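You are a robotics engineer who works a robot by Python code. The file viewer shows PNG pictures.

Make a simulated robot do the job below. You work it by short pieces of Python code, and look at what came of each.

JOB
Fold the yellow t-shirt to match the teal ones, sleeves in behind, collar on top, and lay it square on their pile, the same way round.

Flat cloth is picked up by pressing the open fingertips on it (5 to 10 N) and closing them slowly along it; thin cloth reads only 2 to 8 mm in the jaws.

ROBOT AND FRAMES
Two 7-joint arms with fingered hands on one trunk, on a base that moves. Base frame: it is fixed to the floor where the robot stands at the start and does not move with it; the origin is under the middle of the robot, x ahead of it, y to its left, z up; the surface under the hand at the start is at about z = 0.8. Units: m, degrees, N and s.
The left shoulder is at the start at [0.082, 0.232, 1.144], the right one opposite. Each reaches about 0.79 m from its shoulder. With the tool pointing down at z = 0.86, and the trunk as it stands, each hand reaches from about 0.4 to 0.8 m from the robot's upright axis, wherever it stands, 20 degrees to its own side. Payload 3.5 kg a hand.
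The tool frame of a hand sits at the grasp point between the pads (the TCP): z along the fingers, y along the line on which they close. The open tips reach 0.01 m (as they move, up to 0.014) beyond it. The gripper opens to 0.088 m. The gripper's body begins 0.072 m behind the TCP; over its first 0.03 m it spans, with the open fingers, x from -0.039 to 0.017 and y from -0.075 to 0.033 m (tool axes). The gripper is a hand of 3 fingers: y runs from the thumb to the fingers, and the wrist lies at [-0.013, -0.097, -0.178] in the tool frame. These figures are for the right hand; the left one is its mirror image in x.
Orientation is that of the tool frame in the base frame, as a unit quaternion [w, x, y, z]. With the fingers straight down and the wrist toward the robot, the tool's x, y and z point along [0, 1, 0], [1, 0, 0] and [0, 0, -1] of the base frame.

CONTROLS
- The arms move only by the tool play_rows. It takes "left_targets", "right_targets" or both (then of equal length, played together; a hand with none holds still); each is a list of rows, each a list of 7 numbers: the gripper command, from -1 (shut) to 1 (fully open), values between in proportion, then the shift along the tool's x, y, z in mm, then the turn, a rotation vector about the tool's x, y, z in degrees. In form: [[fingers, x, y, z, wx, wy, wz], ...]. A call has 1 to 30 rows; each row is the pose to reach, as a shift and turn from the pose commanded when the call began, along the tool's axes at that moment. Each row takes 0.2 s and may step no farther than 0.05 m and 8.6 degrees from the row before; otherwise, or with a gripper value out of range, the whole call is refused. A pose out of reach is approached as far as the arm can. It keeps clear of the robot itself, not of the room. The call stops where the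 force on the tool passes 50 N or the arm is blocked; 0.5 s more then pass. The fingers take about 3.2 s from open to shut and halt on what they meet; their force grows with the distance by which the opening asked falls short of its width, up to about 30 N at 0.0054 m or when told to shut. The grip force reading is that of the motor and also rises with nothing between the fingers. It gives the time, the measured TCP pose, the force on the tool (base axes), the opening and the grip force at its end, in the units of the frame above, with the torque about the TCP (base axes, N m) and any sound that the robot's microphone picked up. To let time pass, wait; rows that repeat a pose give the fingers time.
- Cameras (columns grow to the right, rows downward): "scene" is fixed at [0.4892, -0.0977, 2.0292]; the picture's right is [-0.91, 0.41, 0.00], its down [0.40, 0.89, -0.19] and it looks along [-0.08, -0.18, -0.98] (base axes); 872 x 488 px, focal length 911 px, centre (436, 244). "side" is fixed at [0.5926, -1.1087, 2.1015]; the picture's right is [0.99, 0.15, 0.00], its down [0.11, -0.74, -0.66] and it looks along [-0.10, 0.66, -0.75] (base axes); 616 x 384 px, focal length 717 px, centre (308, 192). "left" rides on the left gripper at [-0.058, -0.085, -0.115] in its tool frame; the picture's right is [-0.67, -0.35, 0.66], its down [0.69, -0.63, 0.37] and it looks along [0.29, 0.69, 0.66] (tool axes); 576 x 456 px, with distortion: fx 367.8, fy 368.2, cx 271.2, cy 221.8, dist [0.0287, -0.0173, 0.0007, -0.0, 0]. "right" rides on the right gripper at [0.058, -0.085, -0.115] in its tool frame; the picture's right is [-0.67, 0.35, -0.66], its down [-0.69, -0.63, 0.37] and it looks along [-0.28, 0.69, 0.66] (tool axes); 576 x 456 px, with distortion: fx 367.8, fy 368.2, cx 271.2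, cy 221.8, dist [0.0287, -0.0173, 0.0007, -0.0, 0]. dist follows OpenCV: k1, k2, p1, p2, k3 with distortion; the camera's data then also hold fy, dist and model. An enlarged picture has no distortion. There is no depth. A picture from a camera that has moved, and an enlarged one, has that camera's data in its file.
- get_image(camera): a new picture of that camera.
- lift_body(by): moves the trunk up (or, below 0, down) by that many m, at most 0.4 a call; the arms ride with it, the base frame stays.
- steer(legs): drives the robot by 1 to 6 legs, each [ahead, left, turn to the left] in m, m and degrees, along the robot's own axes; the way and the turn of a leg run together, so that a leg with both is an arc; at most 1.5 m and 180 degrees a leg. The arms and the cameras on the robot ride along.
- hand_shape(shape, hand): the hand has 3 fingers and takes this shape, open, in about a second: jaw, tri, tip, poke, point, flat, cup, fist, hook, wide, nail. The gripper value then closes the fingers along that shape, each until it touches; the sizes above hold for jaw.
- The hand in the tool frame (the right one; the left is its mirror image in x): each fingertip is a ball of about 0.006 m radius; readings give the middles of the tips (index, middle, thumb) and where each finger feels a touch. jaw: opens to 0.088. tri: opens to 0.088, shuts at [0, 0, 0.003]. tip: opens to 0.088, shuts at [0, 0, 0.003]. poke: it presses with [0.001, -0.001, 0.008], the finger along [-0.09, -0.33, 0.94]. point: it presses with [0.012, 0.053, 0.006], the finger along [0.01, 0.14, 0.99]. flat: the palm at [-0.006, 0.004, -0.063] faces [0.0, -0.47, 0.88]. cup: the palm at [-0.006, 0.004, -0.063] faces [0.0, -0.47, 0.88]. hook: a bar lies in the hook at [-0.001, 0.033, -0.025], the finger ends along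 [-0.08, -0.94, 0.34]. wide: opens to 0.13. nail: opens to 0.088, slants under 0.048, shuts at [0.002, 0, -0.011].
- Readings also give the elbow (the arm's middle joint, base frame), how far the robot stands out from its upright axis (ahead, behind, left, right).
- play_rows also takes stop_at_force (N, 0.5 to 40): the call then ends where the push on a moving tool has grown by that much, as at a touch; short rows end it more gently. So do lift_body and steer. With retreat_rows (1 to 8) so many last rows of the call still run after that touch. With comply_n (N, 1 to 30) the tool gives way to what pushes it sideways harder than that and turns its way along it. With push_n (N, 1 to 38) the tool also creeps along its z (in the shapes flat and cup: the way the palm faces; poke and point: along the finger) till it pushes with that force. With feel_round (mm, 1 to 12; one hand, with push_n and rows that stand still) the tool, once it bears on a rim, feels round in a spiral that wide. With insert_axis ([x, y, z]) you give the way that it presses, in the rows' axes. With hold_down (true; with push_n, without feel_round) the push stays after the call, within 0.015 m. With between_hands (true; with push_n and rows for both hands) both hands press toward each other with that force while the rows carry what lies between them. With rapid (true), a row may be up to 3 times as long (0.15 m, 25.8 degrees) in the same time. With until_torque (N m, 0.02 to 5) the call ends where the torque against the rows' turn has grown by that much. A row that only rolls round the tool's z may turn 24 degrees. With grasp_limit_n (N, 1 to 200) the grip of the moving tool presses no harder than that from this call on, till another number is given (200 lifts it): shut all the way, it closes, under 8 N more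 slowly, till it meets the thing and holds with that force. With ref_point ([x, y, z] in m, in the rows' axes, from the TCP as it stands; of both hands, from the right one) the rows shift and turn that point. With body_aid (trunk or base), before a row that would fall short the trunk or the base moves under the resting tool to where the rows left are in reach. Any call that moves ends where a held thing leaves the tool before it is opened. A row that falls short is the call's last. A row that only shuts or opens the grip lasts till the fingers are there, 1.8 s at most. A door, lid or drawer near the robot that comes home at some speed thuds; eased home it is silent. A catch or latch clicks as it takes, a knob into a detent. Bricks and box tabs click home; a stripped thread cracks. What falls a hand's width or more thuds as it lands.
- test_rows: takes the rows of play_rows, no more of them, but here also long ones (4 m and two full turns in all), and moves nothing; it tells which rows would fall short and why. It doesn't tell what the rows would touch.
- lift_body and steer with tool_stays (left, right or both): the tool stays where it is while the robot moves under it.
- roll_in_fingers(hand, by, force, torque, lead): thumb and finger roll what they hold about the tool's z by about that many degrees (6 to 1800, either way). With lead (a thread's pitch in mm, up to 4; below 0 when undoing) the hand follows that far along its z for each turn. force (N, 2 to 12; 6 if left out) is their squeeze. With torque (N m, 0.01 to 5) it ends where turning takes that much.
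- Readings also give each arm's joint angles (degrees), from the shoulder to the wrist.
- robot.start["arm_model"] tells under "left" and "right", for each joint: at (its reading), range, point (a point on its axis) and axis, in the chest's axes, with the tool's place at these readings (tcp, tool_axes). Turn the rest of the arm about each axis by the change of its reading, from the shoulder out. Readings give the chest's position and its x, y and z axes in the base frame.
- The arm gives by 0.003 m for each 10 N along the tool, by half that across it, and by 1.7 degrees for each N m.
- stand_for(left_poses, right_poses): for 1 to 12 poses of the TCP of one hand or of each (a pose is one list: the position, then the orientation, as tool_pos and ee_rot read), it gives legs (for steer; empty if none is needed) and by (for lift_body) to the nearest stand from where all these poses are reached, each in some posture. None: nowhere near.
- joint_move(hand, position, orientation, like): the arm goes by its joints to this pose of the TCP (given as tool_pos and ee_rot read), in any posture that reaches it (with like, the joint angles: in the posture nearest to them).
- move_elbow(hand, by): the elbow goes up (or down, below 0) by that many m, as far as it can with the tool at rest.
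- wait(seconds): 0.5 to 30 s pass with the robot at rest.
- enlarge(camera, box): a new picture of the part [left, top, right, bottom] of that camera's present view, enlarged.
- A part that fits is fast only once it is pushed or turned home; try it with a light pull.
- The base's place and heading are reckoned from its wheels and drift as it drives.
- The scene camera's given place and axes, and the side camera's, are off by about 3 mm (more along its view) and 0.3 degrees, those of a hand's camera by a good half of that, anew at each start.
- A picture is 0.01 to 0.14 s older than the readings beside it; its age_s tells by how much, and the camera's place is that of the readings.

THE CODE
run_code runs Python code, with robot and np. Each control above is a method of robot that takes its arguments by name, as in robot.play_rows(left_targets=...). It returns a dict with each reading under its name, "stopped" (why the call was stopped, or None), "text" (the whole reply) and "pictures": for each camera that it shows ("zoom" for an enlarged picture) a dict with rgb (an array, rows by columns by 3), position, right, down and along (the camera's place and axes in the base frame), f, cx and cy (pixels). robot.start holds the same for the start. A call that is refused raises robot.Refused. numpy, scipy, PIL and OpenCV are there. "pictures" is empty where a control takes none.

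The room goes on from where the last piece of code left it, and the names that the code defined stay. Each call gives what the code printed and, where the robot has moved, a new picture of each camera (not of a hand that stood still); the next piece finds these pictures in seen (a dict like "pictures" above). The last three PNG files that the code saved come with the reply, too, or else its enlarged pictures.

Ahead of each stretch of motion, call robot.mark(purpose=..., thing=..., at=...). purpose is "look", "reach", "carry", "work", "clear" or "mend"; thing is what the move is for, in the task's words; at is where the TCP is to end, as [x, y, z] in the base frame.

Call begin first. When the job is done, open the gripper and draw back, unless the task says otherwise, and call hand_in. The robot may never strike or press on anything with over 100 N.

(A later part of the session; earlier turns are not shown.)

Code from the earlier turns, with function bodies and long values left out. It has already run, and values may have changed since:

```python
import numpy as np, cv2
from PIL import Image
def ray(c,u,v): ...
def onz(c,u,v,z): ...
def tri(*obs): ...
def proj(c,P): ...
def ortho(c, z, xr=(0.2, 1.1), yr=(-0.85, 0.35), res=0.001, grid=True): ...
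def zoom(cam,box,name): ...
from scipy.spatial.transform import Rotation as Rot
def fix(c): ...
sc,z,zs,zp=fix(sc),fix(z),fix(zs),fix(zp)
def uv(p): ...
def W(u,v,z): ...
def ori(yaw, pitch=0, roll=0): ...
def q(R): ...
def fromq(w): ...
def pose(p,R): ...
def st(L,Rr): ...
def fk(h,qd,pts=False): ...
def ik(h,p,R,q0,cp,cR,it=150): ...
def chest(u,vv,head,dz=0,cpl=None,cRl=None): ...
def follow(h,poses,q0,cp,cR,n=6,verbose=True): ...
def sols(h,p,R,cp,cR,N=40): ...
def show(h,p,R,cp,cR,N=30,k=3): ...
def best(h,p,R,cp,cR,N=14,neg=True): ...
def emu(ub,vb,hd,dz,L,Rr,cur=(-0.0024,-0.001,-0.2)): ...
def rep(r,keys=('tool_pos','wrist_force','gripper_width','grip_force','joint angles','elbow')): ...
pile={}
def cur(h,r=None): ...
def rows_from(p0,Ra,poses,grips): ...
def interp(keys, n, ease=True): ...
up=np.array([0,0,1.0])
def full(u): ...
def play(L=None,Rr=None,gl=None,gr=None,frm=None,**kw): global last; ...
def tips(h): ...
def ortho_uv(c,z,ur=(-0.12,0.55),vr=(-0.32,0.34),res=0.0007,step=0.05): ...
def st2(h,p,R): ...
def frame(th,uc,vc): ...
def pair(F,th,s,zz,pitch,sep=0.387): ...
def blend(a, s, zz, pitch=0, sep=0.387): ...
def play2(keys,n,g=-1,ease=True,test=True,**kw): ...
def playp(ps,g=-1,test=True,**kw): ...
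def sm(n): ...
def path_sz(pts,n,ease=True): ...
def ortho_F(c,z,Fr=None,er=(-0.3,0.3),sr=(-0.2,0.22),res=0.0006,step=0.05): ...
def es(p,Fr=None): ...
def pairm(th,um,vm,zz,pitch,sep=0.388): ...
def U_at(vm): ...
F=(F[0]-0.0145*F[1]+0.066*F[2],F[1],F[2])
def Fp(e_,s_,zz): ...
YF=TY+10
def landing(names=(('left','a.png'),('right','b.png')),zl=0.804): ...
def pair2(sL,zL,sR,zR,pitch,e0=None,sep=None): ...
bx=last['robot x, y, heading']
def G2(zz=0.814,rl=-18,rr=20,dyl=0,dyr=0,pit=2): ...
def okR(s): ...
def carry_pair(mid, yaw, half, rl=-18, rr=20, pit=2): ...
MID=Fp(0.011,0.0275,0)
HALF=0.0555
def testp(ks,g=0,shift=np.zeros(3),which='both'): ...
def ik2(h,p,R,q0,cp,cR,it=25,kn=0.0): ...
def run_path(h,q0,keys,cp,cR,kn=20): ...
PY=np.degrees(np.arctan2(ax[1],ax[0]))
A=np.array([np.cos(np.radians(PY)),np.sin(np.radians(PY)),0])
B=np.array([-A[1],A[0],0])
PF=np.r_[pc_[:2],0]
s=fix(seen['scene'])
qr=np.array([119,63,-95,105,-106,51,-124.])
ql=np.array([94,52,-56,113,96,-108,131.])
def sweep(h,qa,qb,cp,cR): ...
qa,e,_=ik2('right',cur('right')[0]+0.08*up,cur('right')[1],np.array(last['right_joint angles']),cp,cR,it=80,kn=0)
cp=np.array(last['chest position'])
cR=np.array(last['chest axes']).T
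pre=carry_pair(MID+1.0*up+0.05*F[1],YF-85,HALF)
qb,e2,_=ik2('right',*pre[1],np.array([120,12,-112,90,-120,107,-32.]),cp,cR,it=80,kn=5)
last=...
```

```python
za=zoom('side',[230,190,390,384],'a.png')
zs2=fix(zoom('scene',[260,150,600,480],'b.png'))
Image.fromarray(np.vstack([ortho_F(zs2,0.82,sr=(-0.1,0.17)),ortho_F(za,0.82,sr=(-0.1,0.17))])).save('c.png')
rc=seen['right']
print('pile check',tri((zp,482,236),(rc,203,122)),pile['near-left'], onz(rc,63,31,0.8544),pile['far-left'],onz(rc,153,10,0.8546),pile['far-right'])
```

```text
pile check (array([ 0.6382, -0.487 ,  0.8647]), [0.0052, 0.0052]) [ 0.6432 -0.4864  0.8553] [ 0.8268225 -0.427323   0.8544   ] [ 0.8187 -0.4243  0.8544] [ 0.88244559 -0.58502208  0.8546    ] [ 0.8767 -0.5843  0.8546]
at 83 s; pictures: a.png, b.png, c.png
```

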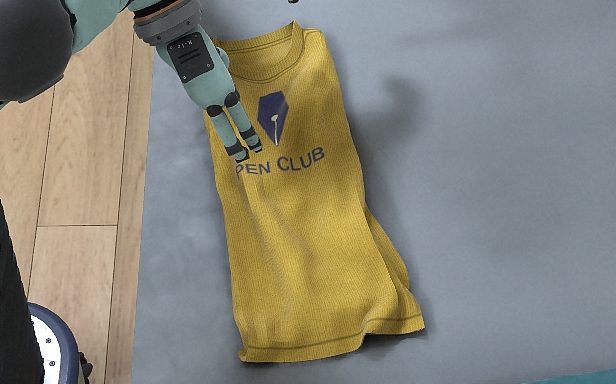

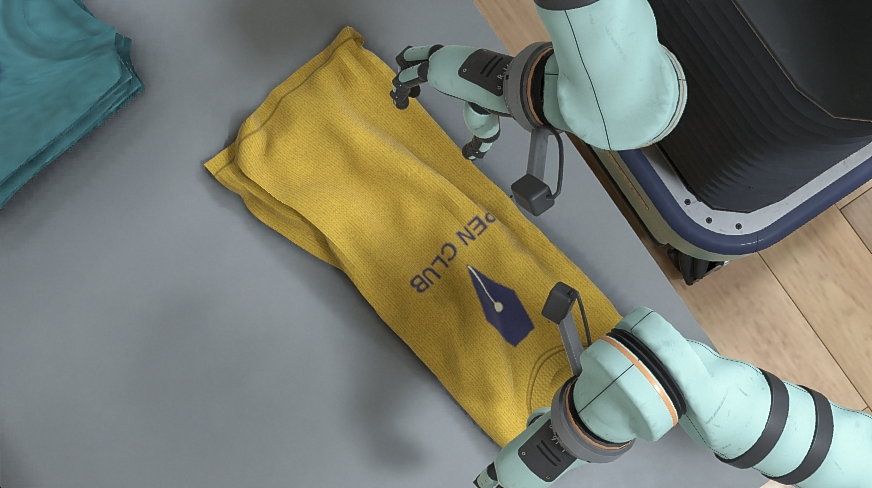

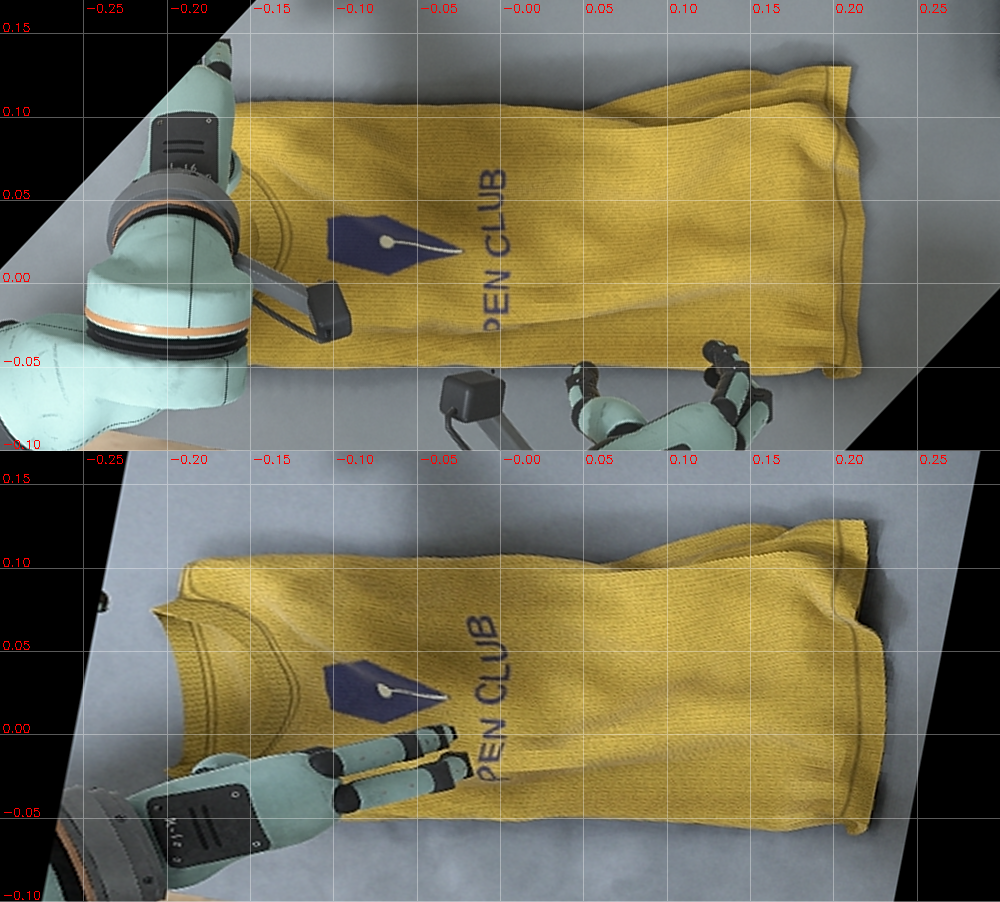

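```python
MID=Fp(0.011,0.0265,0);HALF=0.0565
b=W(*uv(bx),0);fw=Rot.from_euler('z',8.6,degrees=True).apply([1,0,0])
for dz in(0,-0.1):
    sh=dz*up
    p0=carry_pair(MID+(0.99+dz)*up,YF-90,HALF)
    mid0=((Fp(-0.08,0.125,0.97+dz),ori(YF-45,0,-9)),(p0[1][0]+0.03*F[1],p0[1][1]))
    ks=[mid0,p0,carry_pair(MID+0.812*up,YF-90,HALF),carry_pair(MID+1.05*up,YF-85,0.064),carry_pair(b+0.55*fw+1.08*up,-25,0.064),carry_pair(b+0.54*fw+1.08*up,PY-3.5,0.064,pit=6)]
    print(dz,testp(ks,shift=sh))
```

```text
0 every row is in reach
-0.1 every row is in reach
at 83 s; pictures: scene, side
```

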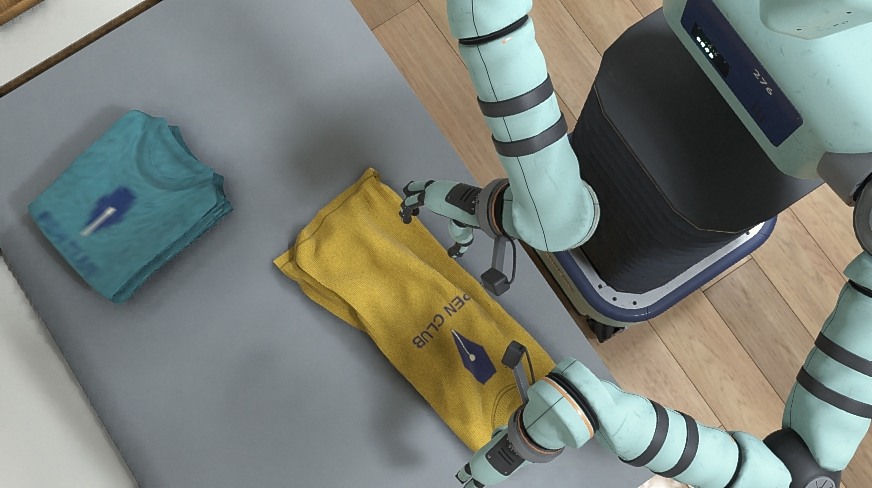

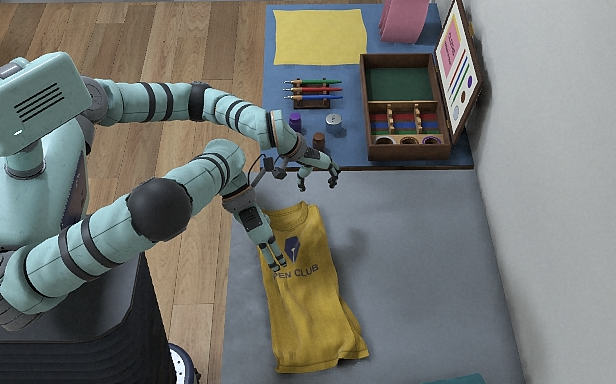

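```python
gO=0.082/0.044-1
p1=carry_pair(MID+0.90*up,YF-90,HALF+0.002);p2=carry_pair(MID+0.842*up,YF-90,HALF)
L=interp([cur('left'),(Fp(-0.085,0.115,0.925),ori(YF-45,1,-9)),p1[0],p2[0]],20)
Rr=interp([cur('right'),(Fp(0.035,-0.035,0.96),ori(YF-88,2,20)),p1[1],p2[1]],20)
robot.mark(purpose='reach',thing='yellow t-shirt, both edges at its middle',at=carry_pair(MID+0.814*up,YF-90,HALF)[0][0].tolist())
r=playp(list(zip(L,Rr)),gO)
if r: landing(zl=0.81)
```

```text
t 88.0 stopped None
left uv [ 0.2327 -0.0764] {'tool_pos': [0.4992, -0.217, 0.8425], 'wrist_force': [-0.2, 0.2, -1.5], 'gripper_width': 0.0815, 'grip_force': 0.0, 'joint angles': [72.8, 15.5, -26.2, 39.0, 111.9, -102.0, -20.8], 'elbow': [0.242, -0.049, 1.014]}
right uv [ 0.2519 -0.1868] {'tool_pos': [0.3933, -0.2536, 0.8415], 'wrist_force': [0.5, -1.0, 0.1], 'gripper_width': 0.0827, 'grip_force': 0.0, 'joint angles': [117.3, 6.6, -116.0, 86.2, -122.9, 102.6, -25.9], 'elbow': [0.292, -0.399, 1.192]}
left [0.0579 0.0772 0.8435]
left [0.0593 0.0907 0.8375]
left [-0.0352  0.083   0.8389]
right [ 0.0567 -0.0231  0.8405]
right [ 0.0574 -0.0366  0.8372]
right [-0.0367 -0.0295  0.8377]
at 88 s; pictures: scene, right, left, side, a.png, b.png
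```

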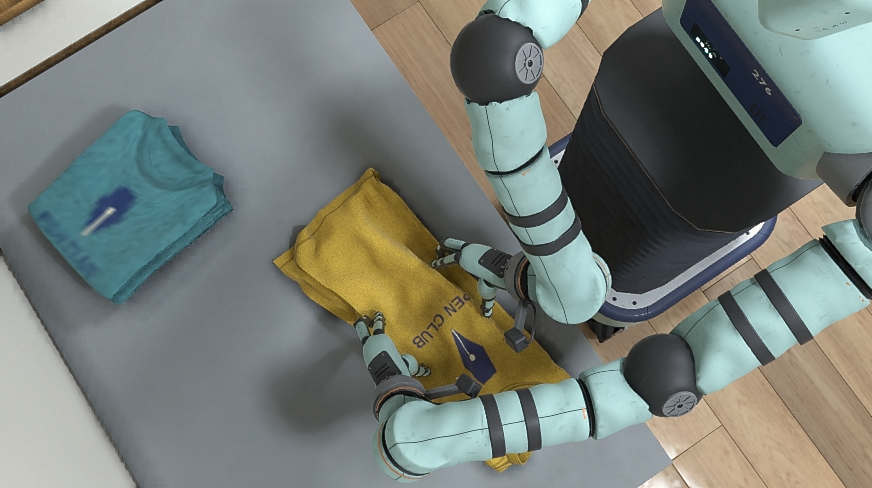

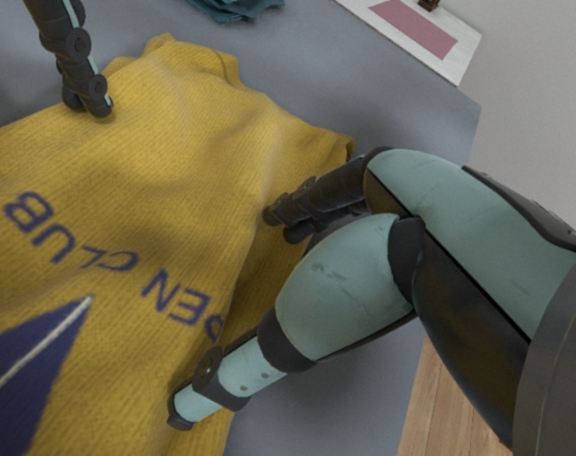

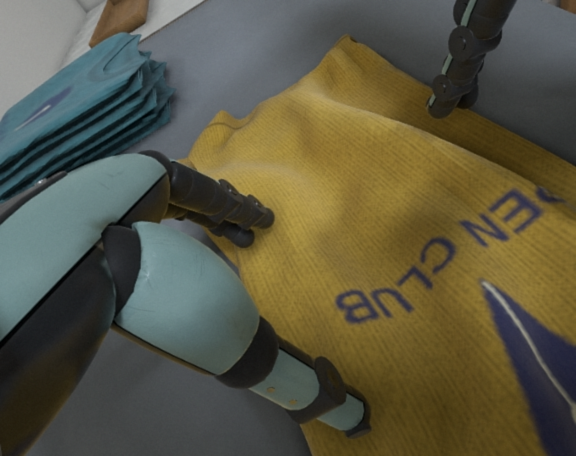

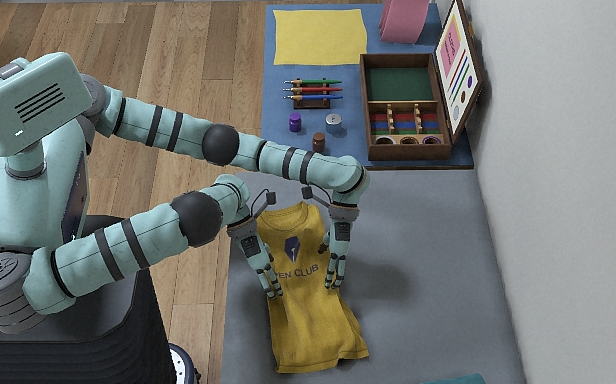

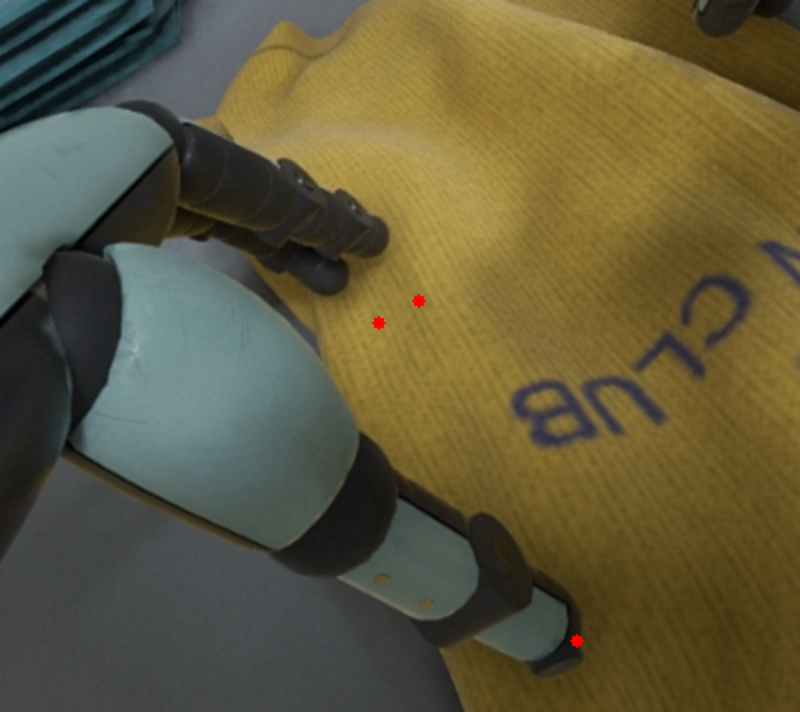

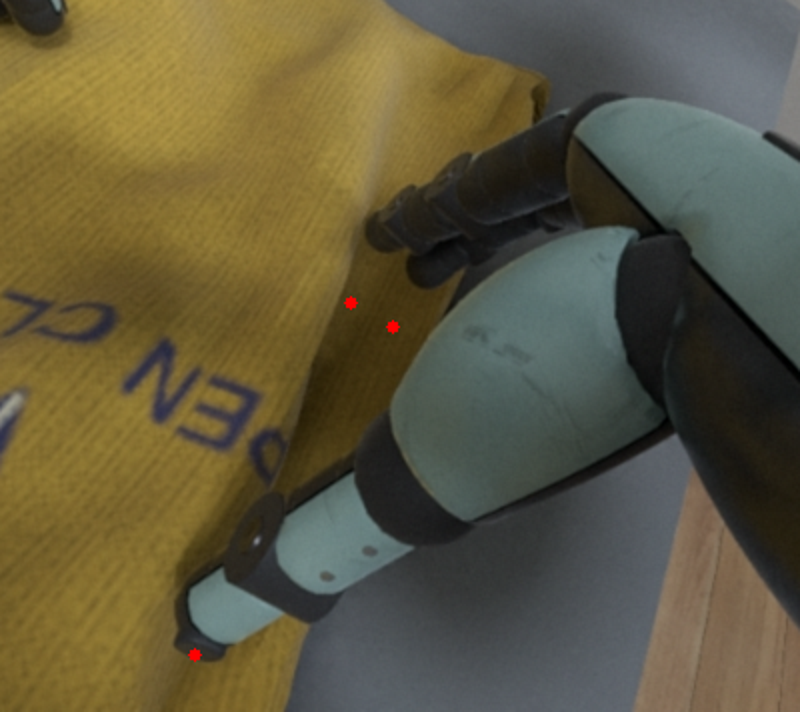

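```python
p,e_=tri((seen['right'],90,298),(seen['left'],484,283));print('nib tip',es(p),e_)
MID=Fp(0.011,0.0255,0);HALF=0.0555
ps=[carry_pair(MID+zz*up,YF-90,HALF) for zz in(0.835,0.827,0.821,0.818)]
r=playp(ps,gO)
rows=[[gO,0,0,0,0,0,0]]*4
r=robot.play_rows(left_targets=rows,right_targets=rows,push_n=8);last={**last,**r};rep(r)
for h in('left','right'): print([es(t) for t in tips(h)])
print([ (k,last[k]) for k in last if 'touch' in k or 'mean' in k])
```

```text
nib tip [-0.0227  0.0213  0.8338] [0.0008, 0.0008]
t 89.2 stopped None
left uv [ 0.233  -0.0782] {'tool_pos': [0.4975, -0.2175, 0.8179], 'wrist_force': [-1.2, 0.1, 0.1], 'gripper_width': 0.0815, 'grip_force': 0.0, 'joint angles': [72.4, 13.9, -26.1, 34.7, 110.1, -99.5, -25.1], 'elbow': [0.241, -0.057, 1.01]}
right uv [ 0.252  -0.1874] {'tool_pos': [0.3927, -0.2538, 0.8178], 'wrist_force': [-1.0, -1.3, -1.1], 'gripper_width': 0.0827, 'grip_force': 0.0, 'joint angles': [114.3, 4.6, -117.4, 83.5, -123.7, 101.6, -24.6], 'elbow': [0.292, -0.394, 1.173]}
t 90.3 stopped None
left uv [ 0.2332 -0.0805] {'tool_pos': [0.4952, -0.2181, 0.8136], 'wrist_force': [0.5, -0.1, 5.1], 'gripper_width': 0.0819, 'grip_force': 0.1, 'joint angles': [71.8, 13.7, -25.9, 34.3, 109.8, -98.7, -26.2], 'elbow': [0.239, -0.057, 1.007]}
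right uv [ 0.2521 -0.1851] {'tool_pos': [0.395, -0.2536, 0.8122], 'wrist_force': [-1.6, 0.0, 6.6], 'gripper_width': 0.0832, 'grip_force': 0.1, 'joint angles': [113.3, 3.9, -117.9, 81.9, -123.9, 101.1, -25.0], 'elbow': [0.292, -0.393, 1.167]}
[array([0.0584, 0.0726, 0.8135]), array([0.0588, 0.0855, 0.81  ]), array([-0.036 ,  0.0782,  0.8103])]
[array([ 0.0574, -0.022 ,  0.8113]), array([ 0.0592, -0.0351,  0.8081]), array([-0.0361, -0.0274,  0.8083])]
[('left_mean force', [0.01, 0.02, 3.57]), ('right_mean force', [-0.89, -0.06, 0.98])]
at 90 s; pictures: scene, right, left, side
```

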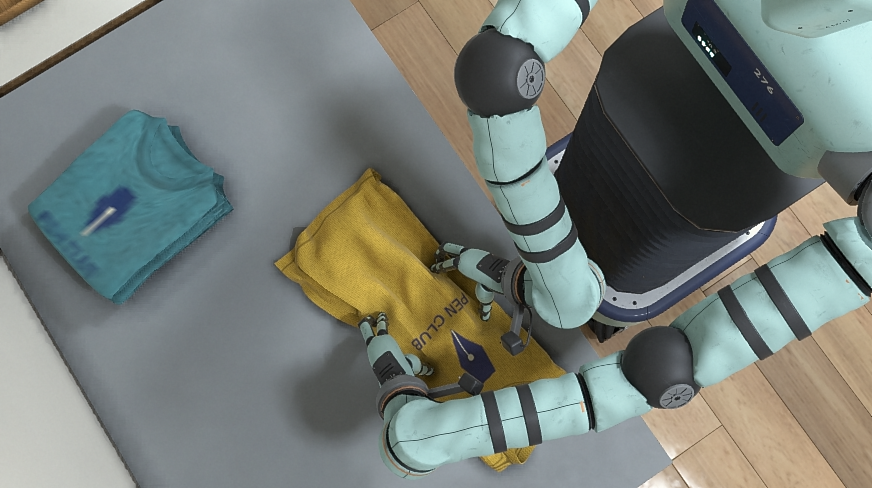

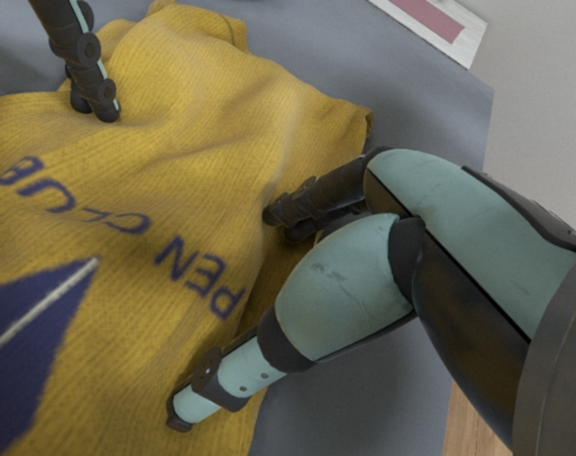

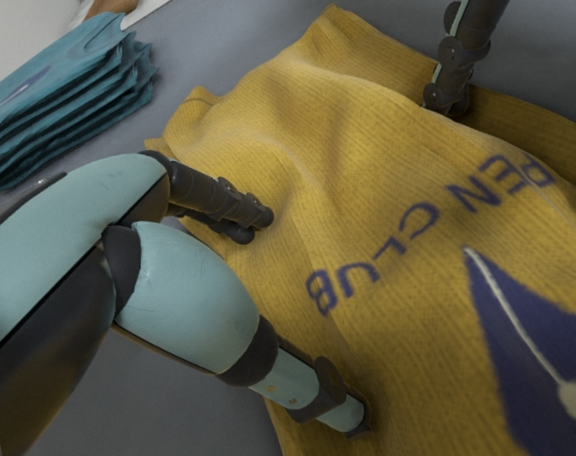

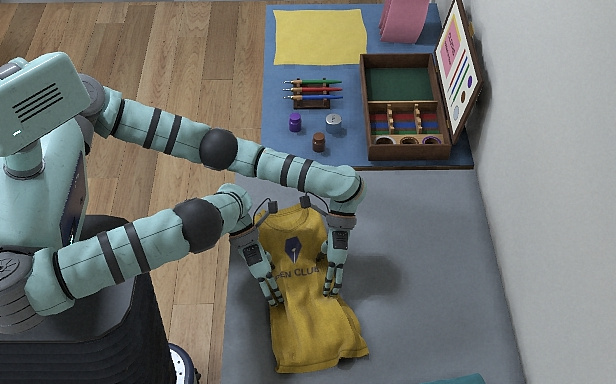

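```python
(pL,RL),(pR,RR)=cur('left'),cur('right')
robot.mark(purpose='work',thing='yellow t-shirt: stretch the strip to width',at=(pL+0.007*F[2]).tolist())
ts=[0,0.2,0.45,0.7,0.9,1,1]
L=[(pL+0.007*t*F[2],RL) for t in ts];Rr=[(pR-0.013*t*F[2],RR) for t in ts]
r=play(L,Rr,gO,gO,push_n=8);rep(r)
print(es(cur('left')[0]),es(cur('right')[0]))
zs2=fix(zoom('scene',[260,150,600,480],'b.png'))
za=zoom('side',[230,190,390,384],'a.png')
Image.fromarray(ortho_F(zs2,0.815,sr=(-0.1,0.17))).save('b.png')
```

```text
t 92.2 stopped None
left uv [ 0.2329 -0.0753] {'tool_pos': [0.5003, -0.217, 0.8133], 'wrist_force': [-3.8, 0.0, 9.5], 'gripper_width': 0.08, 'grip_force': 0.1, 'joint angles': [75.0, 12.1, -25.1, 26.6, 109.9, -98.1, -30.9], 'elbow': [0.247, -0.069, 1.021]}
right uv [ 0.254 -0.197] {'tool_pos': [0.3836, -0.2574, 0.8118], 'wrist_force': [1.1, -1.0, 12.5], 'gripper_width': 0.0802, 'grip_force': 2.3, 'joint angles': [113.6, 4.2, -117.8, 84.6, -124.4, 101.3, -22.7], 'elbow': [0.293, -0.393, 1.168]}
[0.0119 0.0838 0.8133] [ 0.0116 -0.0397  0.8118]
at 92 s; pictures: scene, right, left, side, a.png, b.png
```

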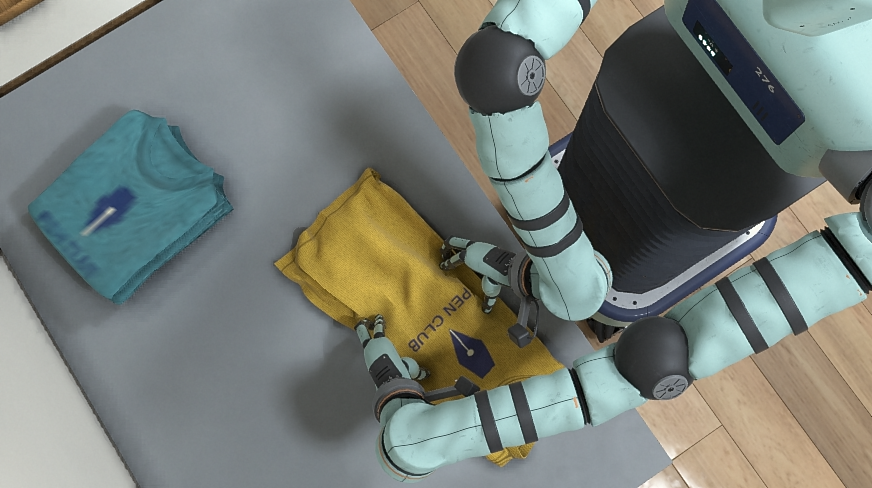

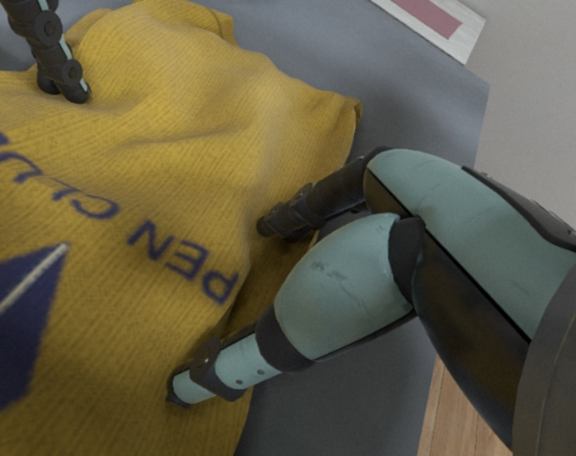

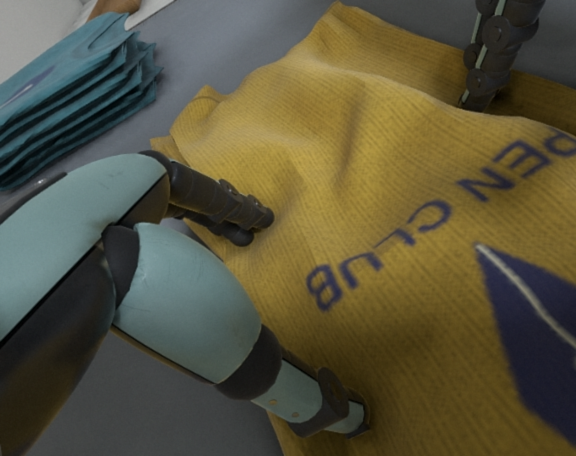

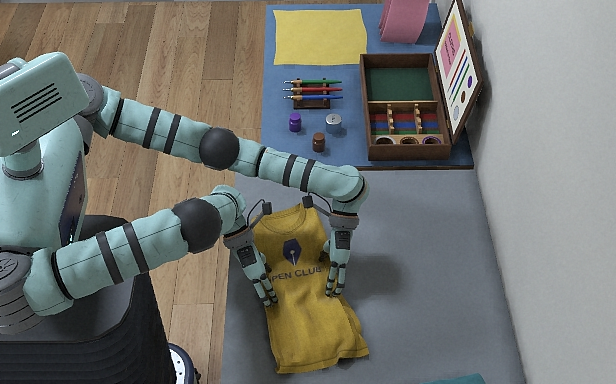

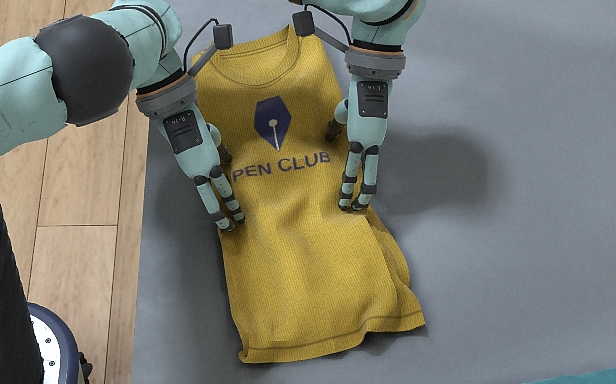

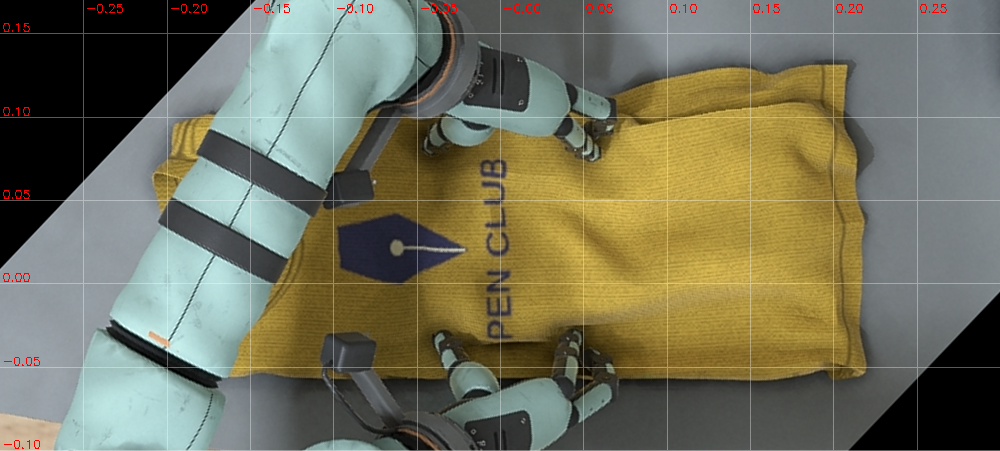

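```python
robot.mark(purpose='reach',thing='yellow t-shirt, pinch both edges at the middle fold',at=last['left_tool_pos'])
gs=list(np.linspace(gO,-1,17)[1:])+[-1,-1]
rows=[[float(g),0,0,0,0,0,0] for g in gs]
r=robot.play_rows(left_targets=rows,right_targets=rows,push_n=8);last={**last,**r};rep(r)
for h in('left','right'): print([es(t) for t in tips(h)])
zs2=fix(zoom('scene',[260,150,600,480],'b.png'))
za=zoom('side',[230,190,390,384],'a.png')
Image.fromarray(ortho_F(zs2,0.815,sr=(-0.1,0.17))).save('b.png')
```

```text
t 102.7 stopped None
left uv [ 0.2333 -0.0743] {'tool_pos': [0.5014, -0.2172, 0.8129], 'wrist_force': [0.8, -0.5, 7.7], 'gripper_width': 0.0089, 'grip_force': 30.1, 'joint angles': [74.8, 12.2, -25.2, 27.4, 109.5, -98.2, -30.0], 'elbow': [0.246, -0.068, 1.02]}
right uv [ 0.2549 -0.1968] {'tool_pos': [0.3839, -0.2582, 0.8108], 'wrist_force': [-1.0, -1.9, 8.4], 'gripper_width': 0.0086, 'grip_force': 30.3, 'joint angles': [113.7, 4.1, -117.9, 84.6, -124.1, 101.4, -22.8], 'elbow': [0.292, -0.393, 1.168]}
[array([0.0211, 0.0788, 0.8118]), array([0.0208, 0.0935, 0.8089]), array([0.0053, 0.0834, 0.8119])]
[array([ 0.0226, -0.0328,  0.8105]), array([ 0.0215, -0.0469,  0.8073]), array([ 0.0095, -0.0375,  0.8112])]
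at 103 s; pictures: scene, right, left, side, a.png, b.png
```

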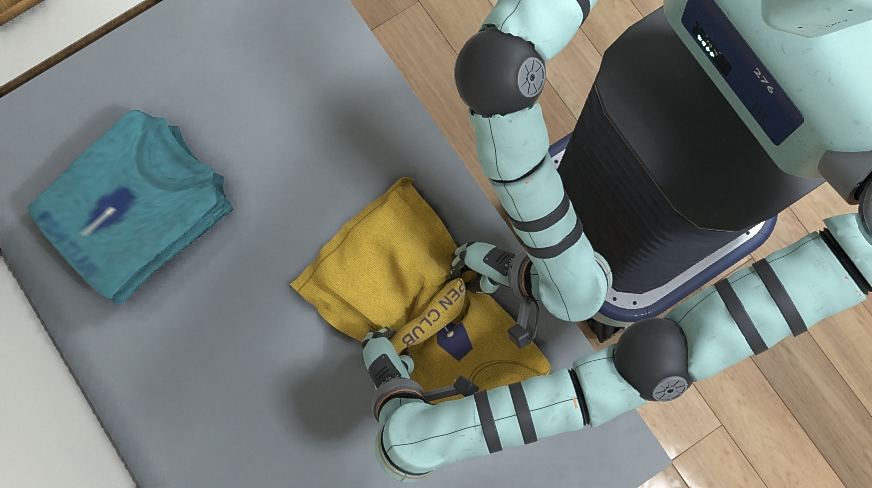

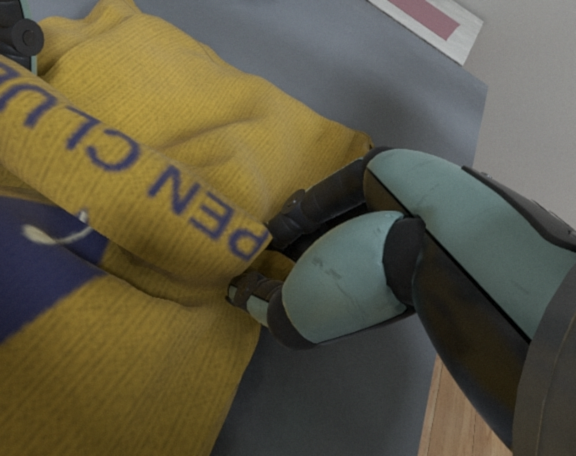

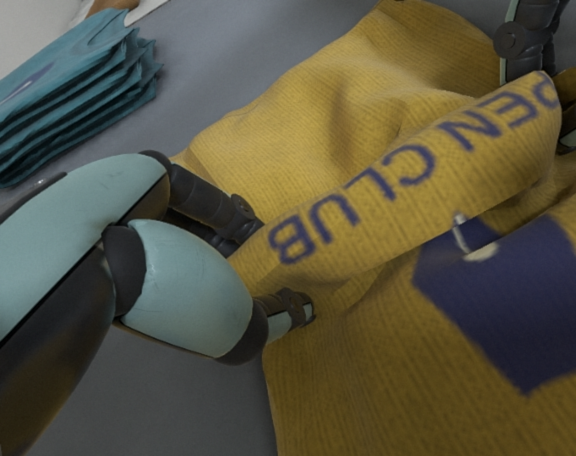

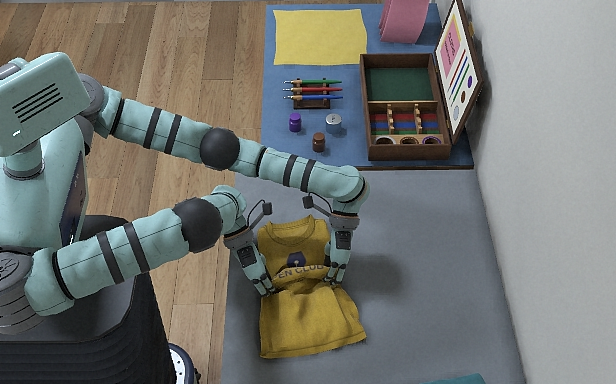

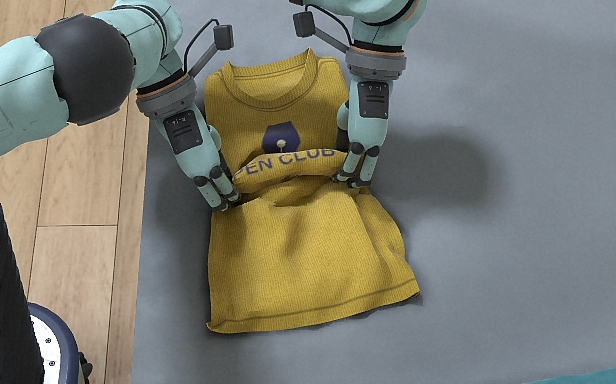

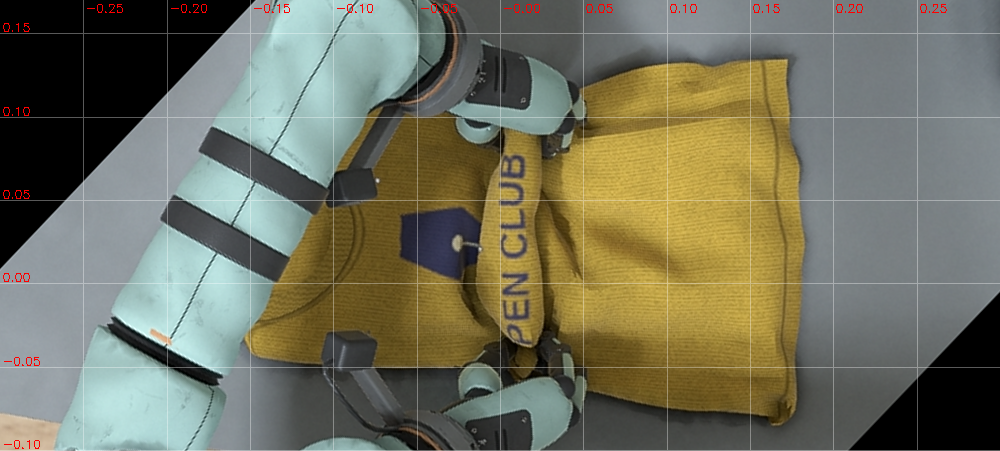

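```python
mid=(cur('left')[0]+cur('right')[0])/2;HALF=np.linalg.norm(cur('left')[0]-cur('right')[0])/2;print(es(mid),HALF)
ps=[]
for t in sm(16):
    m=mid.copy();m[2]=0.812+(1.05-0.812)*t
    ps.append(carry_pair(m,YF-90+12*max(0,(t-0.75)/0.25)**2,HALF+0.003*min(1,t*2)))
robot.mark(purpose='work',thing='yellow t-shirt: fold it in half by lifting its middle',at=ps[-1][0][0].tolist())
r=playp(ps)
za=zoom('side',[210,130,400,330],'a.png')
zs2=fix(zoom('scene',[300,200,600,480],'b.png'))
```

```text
[0.0124 0.0226 0.8118] 0.06223274861357159
t 106.4 stopped None
left uv [ 0.2196 -0.0761] {'tool_pos': [0.4974, -0.204, 1.0458], 'wrist_force': [-0.8, -0.7, -3.0], 'gripper_width': 0.0063, 'grip_force': 30.2, 'joint angles': [82.9, 27.7, -24.3, 60.2, 123.2, -113.0, 17.2], 'elbow': [0.252, -0.002, 1.087]}
right uv [ 0.2688 -0.1944] {'tool_pos': [0.3885, -0.2716, 1.0458], 'wrist_force': [-1.4, -0.9, -3.1], 'gripper_width': 0.0055, 'grip_force': 29.7, 'joint angles': [141.3, 28.0, -107.9, 103.7, -115.0, 105.6, -46.5], 'elbow': [0.253, -0.477, 1.344]}
at 106 s; pictures: scene, right, left, side, a.png, b.png
```

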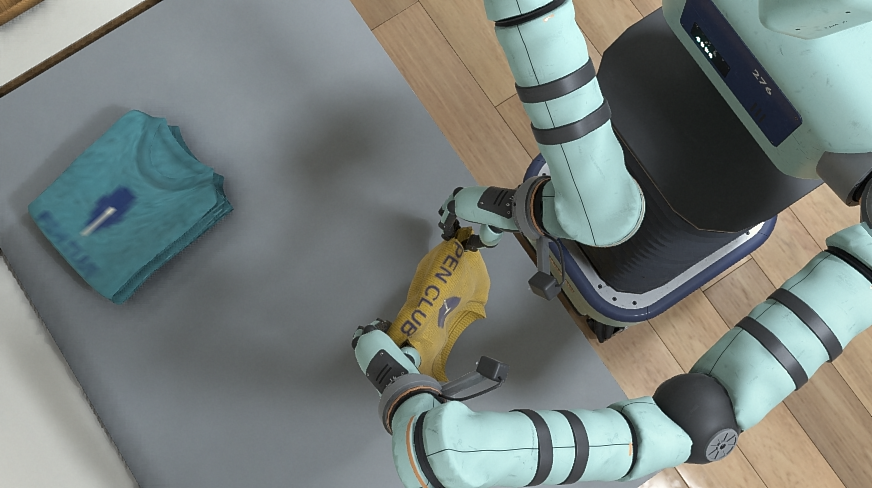

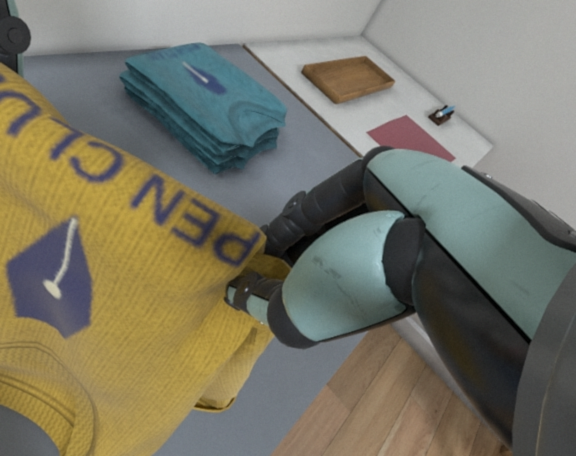

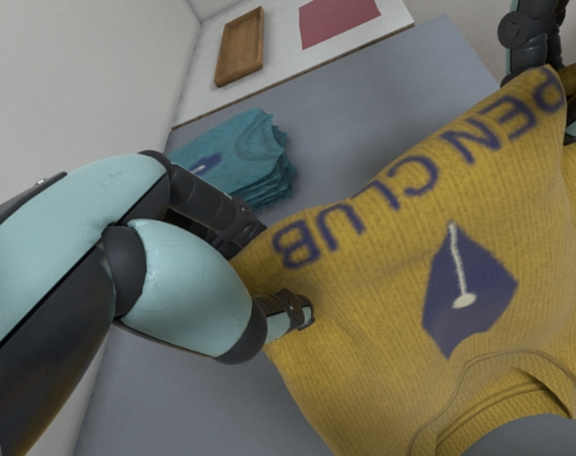

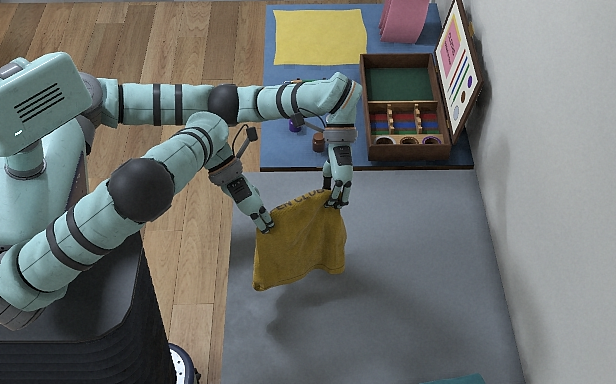

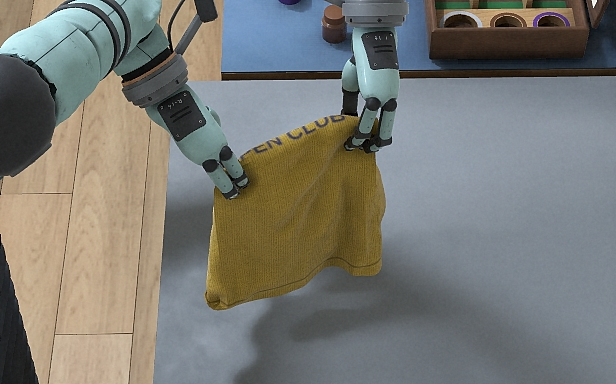

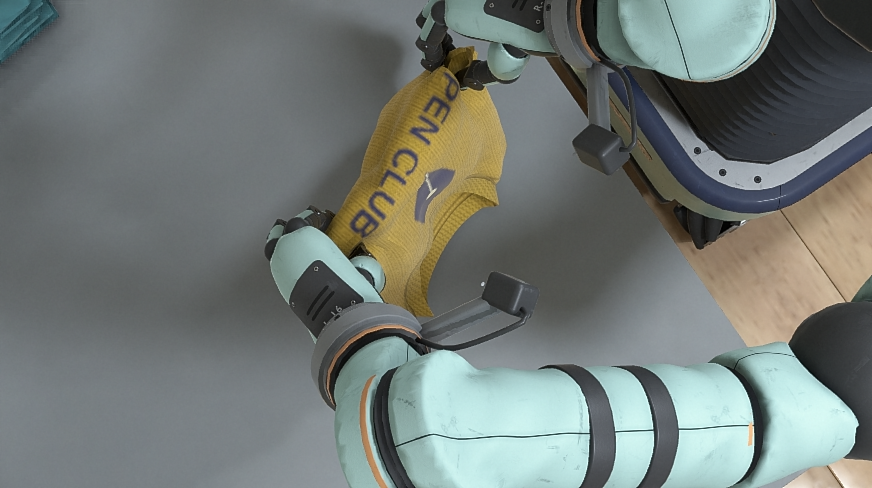

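```python
bx=last['robot x, y, heading'];b=np.r_[bx[:2],0];HD=12.5;Bf=W(0.61,-0.533,0)
Rz=lambda a:Rot.from_euler('z',a,degrees=True)
S0=PF-0.265*A+1.06*up
S0c=b+Rz(bx[2]-HD).apply(S0-Bf);yaw_c=PY+bx[2]-HD
mid=(cur('left')[0]+cur('right')[0])/2;HALF=0.0648
ps=[carry_pair(mid+(S0c-mid)*t+0.02*np.sin(np.pi*t)*up,(YF-78)+(yaw_c-(YF-78))*t,HALF,pit=2+2*t) for t in sm(20)]
robot.mark(purpose='carry',thing='folded yellow t-shirt to the teal pile',at=(PF-0.037*A+HALF*B+0.887*up).tolist())
r=playp(ps)
if r:
    dl=Rz(-bx[2]-(HD-bx[2])/2).apply(Bf-b);print(dl)
    r=robot.steer(legs=[[float(dl[0]),float(dl[1]),float(HD-bx[2])]]);last={**last,**r};rep(r);print(r['robot x, y, heading'],uv(r['robot x, y, heading']))
```

```text
t 111.5 stopped None
left uv [ 0.2399 -0.1808] {'tool_pos': [0.3973, -0.2408, 1.0596], 'wrist_force': [-0.3, 1.4, -0.6], 'gripper_width': 0.0044, 'grip_force': 29.7, 'joint angles': [88.6, 45.4, -51.4, 121.8, 94.6, -119.5, 139.9], 'elbow': [0.227, 0.064, 1.135]}
right uv [ 0.3689 -0.1655] {'tool_pos': [0.4331, -0.3657, 1.0596], 'wrist_force': [0.7, -0.7, -3.4], 'gripper_width': 0.0046, 'grip_force': 30.3, 'joint angles': [130.4, 74.9, -110.7, 123.2, -116.2, 43.7, -104.9], 'elbow': [0.236, -0.719, 1.299]}
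[ 0.12504175 -0.35573732  0.        ]
t 114.4 stopped None
left uv [ 0.5671 -0.0487] {'tool_pos': [0.5803, -0.5425, 1.0592], 'wrist_force': [-1.5, 0.3, -1.3], 'gripper_width': 0.0044, 'grip_force': 29.8, 'joint angles': [88.7, 45.3, -51.4, 121.9, 94.6, -119.5, 140.1], 'elbow': [0.389, -0.25, 1.135]}
right uv [ 0.6945 -0.0239] {'tool_pos': [0.6252, -0.6643, 1.0592], 'wrist_force': [-2.2, 0.3, -2.4], 'gripper_width': 0.0046, 'grip_force': 30.1, 'joint angles': [130.4, 74.9, -110.7, 123.2, -116.2, 43.7, -104.9], 'elbow': [0.453, -1.03, 1.299]}
[0.1113, -0.6686, 13.0] [ 0.6161 -0.5318]
at 114 s; pictures: scene, right, left, side
```

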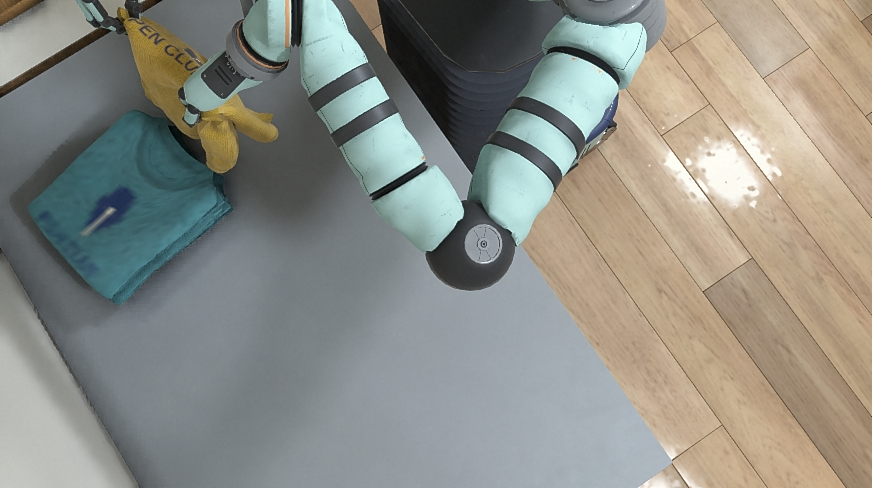

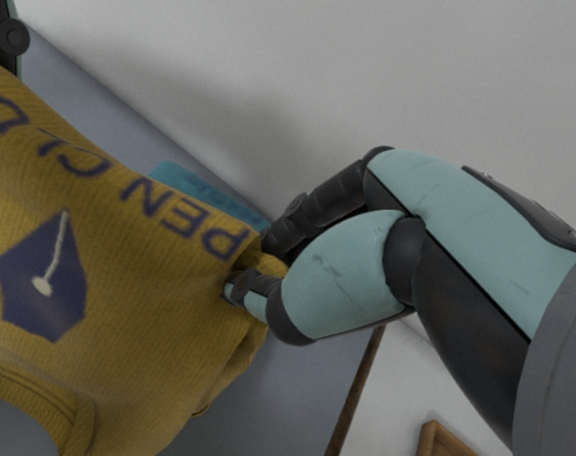

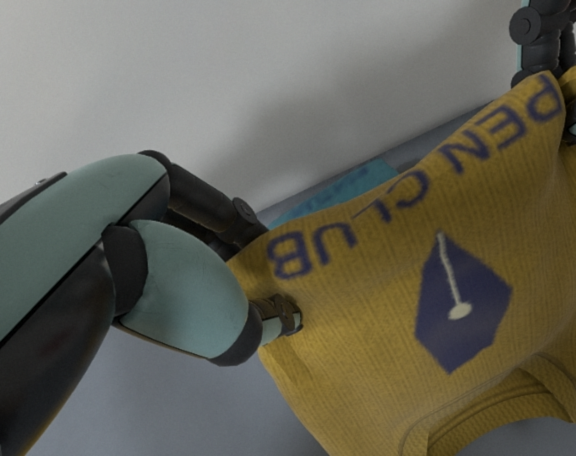

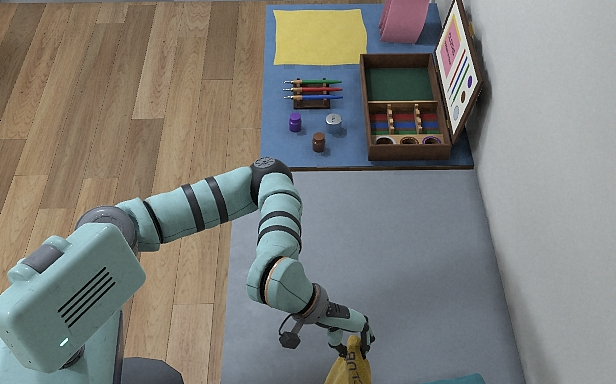

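```python
zs2=fix(zoom('scene',[60,0,310,190],'a.png'))
im=zs2['rgb'].copy()
for h in('left','right'):
    for t in tips(h):
        x,y=proj(zs2,t);cv2.circle(im,(int(x),int(y)),3,(255,0,0),-1)
Image.fromarray(im).save('a.png')
out=[]
for h,box in(('left',[240,120,440,260]),('right',[120,120,320,260])):
    zz=robot.enlarge(camera=h,box=box)['pictures']['zoom'];im=zz['rgb'].copy()
    for k in('far-left','far-right'):
        x,y=proj(zz,pile[k]);cv2.circle(im,(int(x),int(y)),3,(255,0,0),-1)
    out.append(im);globals()['z_'+h]=zz
Image.fromarray(np.hstack(out)).save('b.png')
```

```text
at 117 s; pictures: a.png, b.png
```

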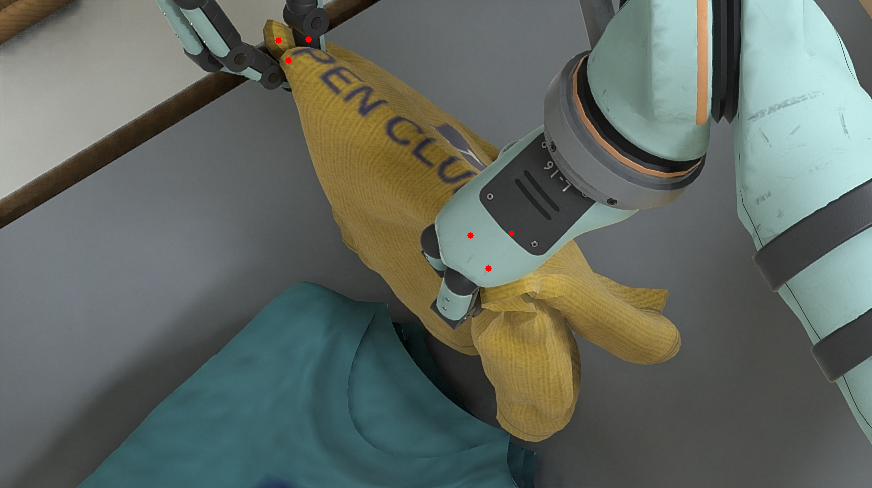

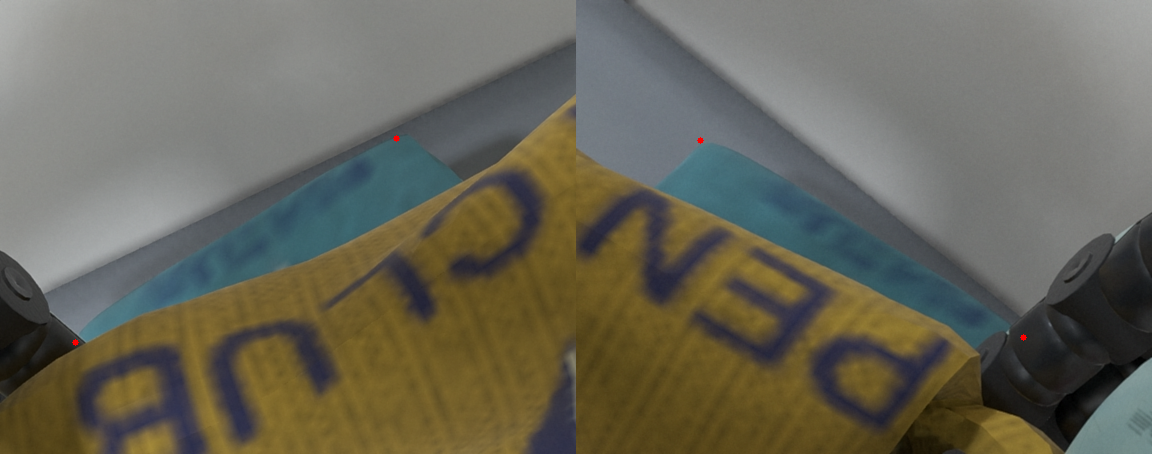

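```python
def ab(p): d=np.asarray(p)-PF;return np.array([d@A,d@B,p[2]]).round(4)
print('hands',ab(cur('left')[0]),ab(cur('right')[0]))
for n,px,zz in[('hem left',(530,440),0.90),('shoulder left',(680,345),0.905),('collar left',(667,291),0.885),('hem right',(343,245),0.90),('hem mid',(470,352),0.9),('fold left',(485,310),1.07),('fold right',(270,20),1.07)]:
    print(n,ab(onz(zs2,*px,zz)))
for k in pile: print(k,ab(pile[k]))
def lay(a,zz,pit,b_=-0.004,half=HALF,rl=-18,rr=20): return carry_pair(PF+a*A+b_*B+zz*up,PY,half,rl=rl,rr=rr,pit=pit)
for pit in(8,0,-6,-12):
    print(pit,testp([lay(-0.26,1.0,4),lay(-0.2,0.995,4),lay(-0.1,0.935,(4+pit)/2),lay(-0.035,0.887,pit),lay(-0.025,0.89,pit+2),lay(-0.03,0.97,10,half=0.1)],g=-1))
```

```text
hands [-0.264   0.0572  1.0592] [-0.2643 -0.0726  1.0592]
hem left [-0.2167  0.0785  0.9   ]
shoulder left [-0.3034  0.0969  0.905 ]
collar left [-0.3202  0.0636  0.885 ]
hem right [-0.2179 -0.0654  0.9   ]
hem mid [-0.226   0.0229  0.9   ]
fold left [-0.2385  0.0861  1.07  ]
fold right [-0.2605 -0.0812  1.07  ]
far-left [6.000e-04 8.510e-02 8.544e-01]
far-right [-6.000e-04 -8.510e-02  8.546e-01]
near-right [-0.1903 -0.0879  0.8574]
near-left [-0.1855  0.0879  0.8553]
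collar r [-0.2135 -0.0533  0.8485]
collar l [-0.2127  0.0472  0.8482]
nib hole [-0.0787 -0.003   0.8543]
nib tip [-0.03   -0.0055  0.8533]
bottom near-left [-0.1929  0.0919  0.7985]
8 every row is in reach
0 every row is in reach
-6 right hand would fall short: row 4, 5 (row 4: joint 7 at its end (1 is at the shoulder); short by 0.007 m and 0.0 degrees; another posture of the arm reaches the last pose; with body_aid the robot looks for a place from which the rows are in reach)
-12 right hand would fall short: row 4, 5, 6 (row 4: joint 7 at its end (1 is at the shoulder); short by 0.023 m and 2.0 degrees; another posture of the arm reaches the last pose; with body_aid the robot looks for a place from which the rows are in reach)
at 117 s; pictures: scene, side
```

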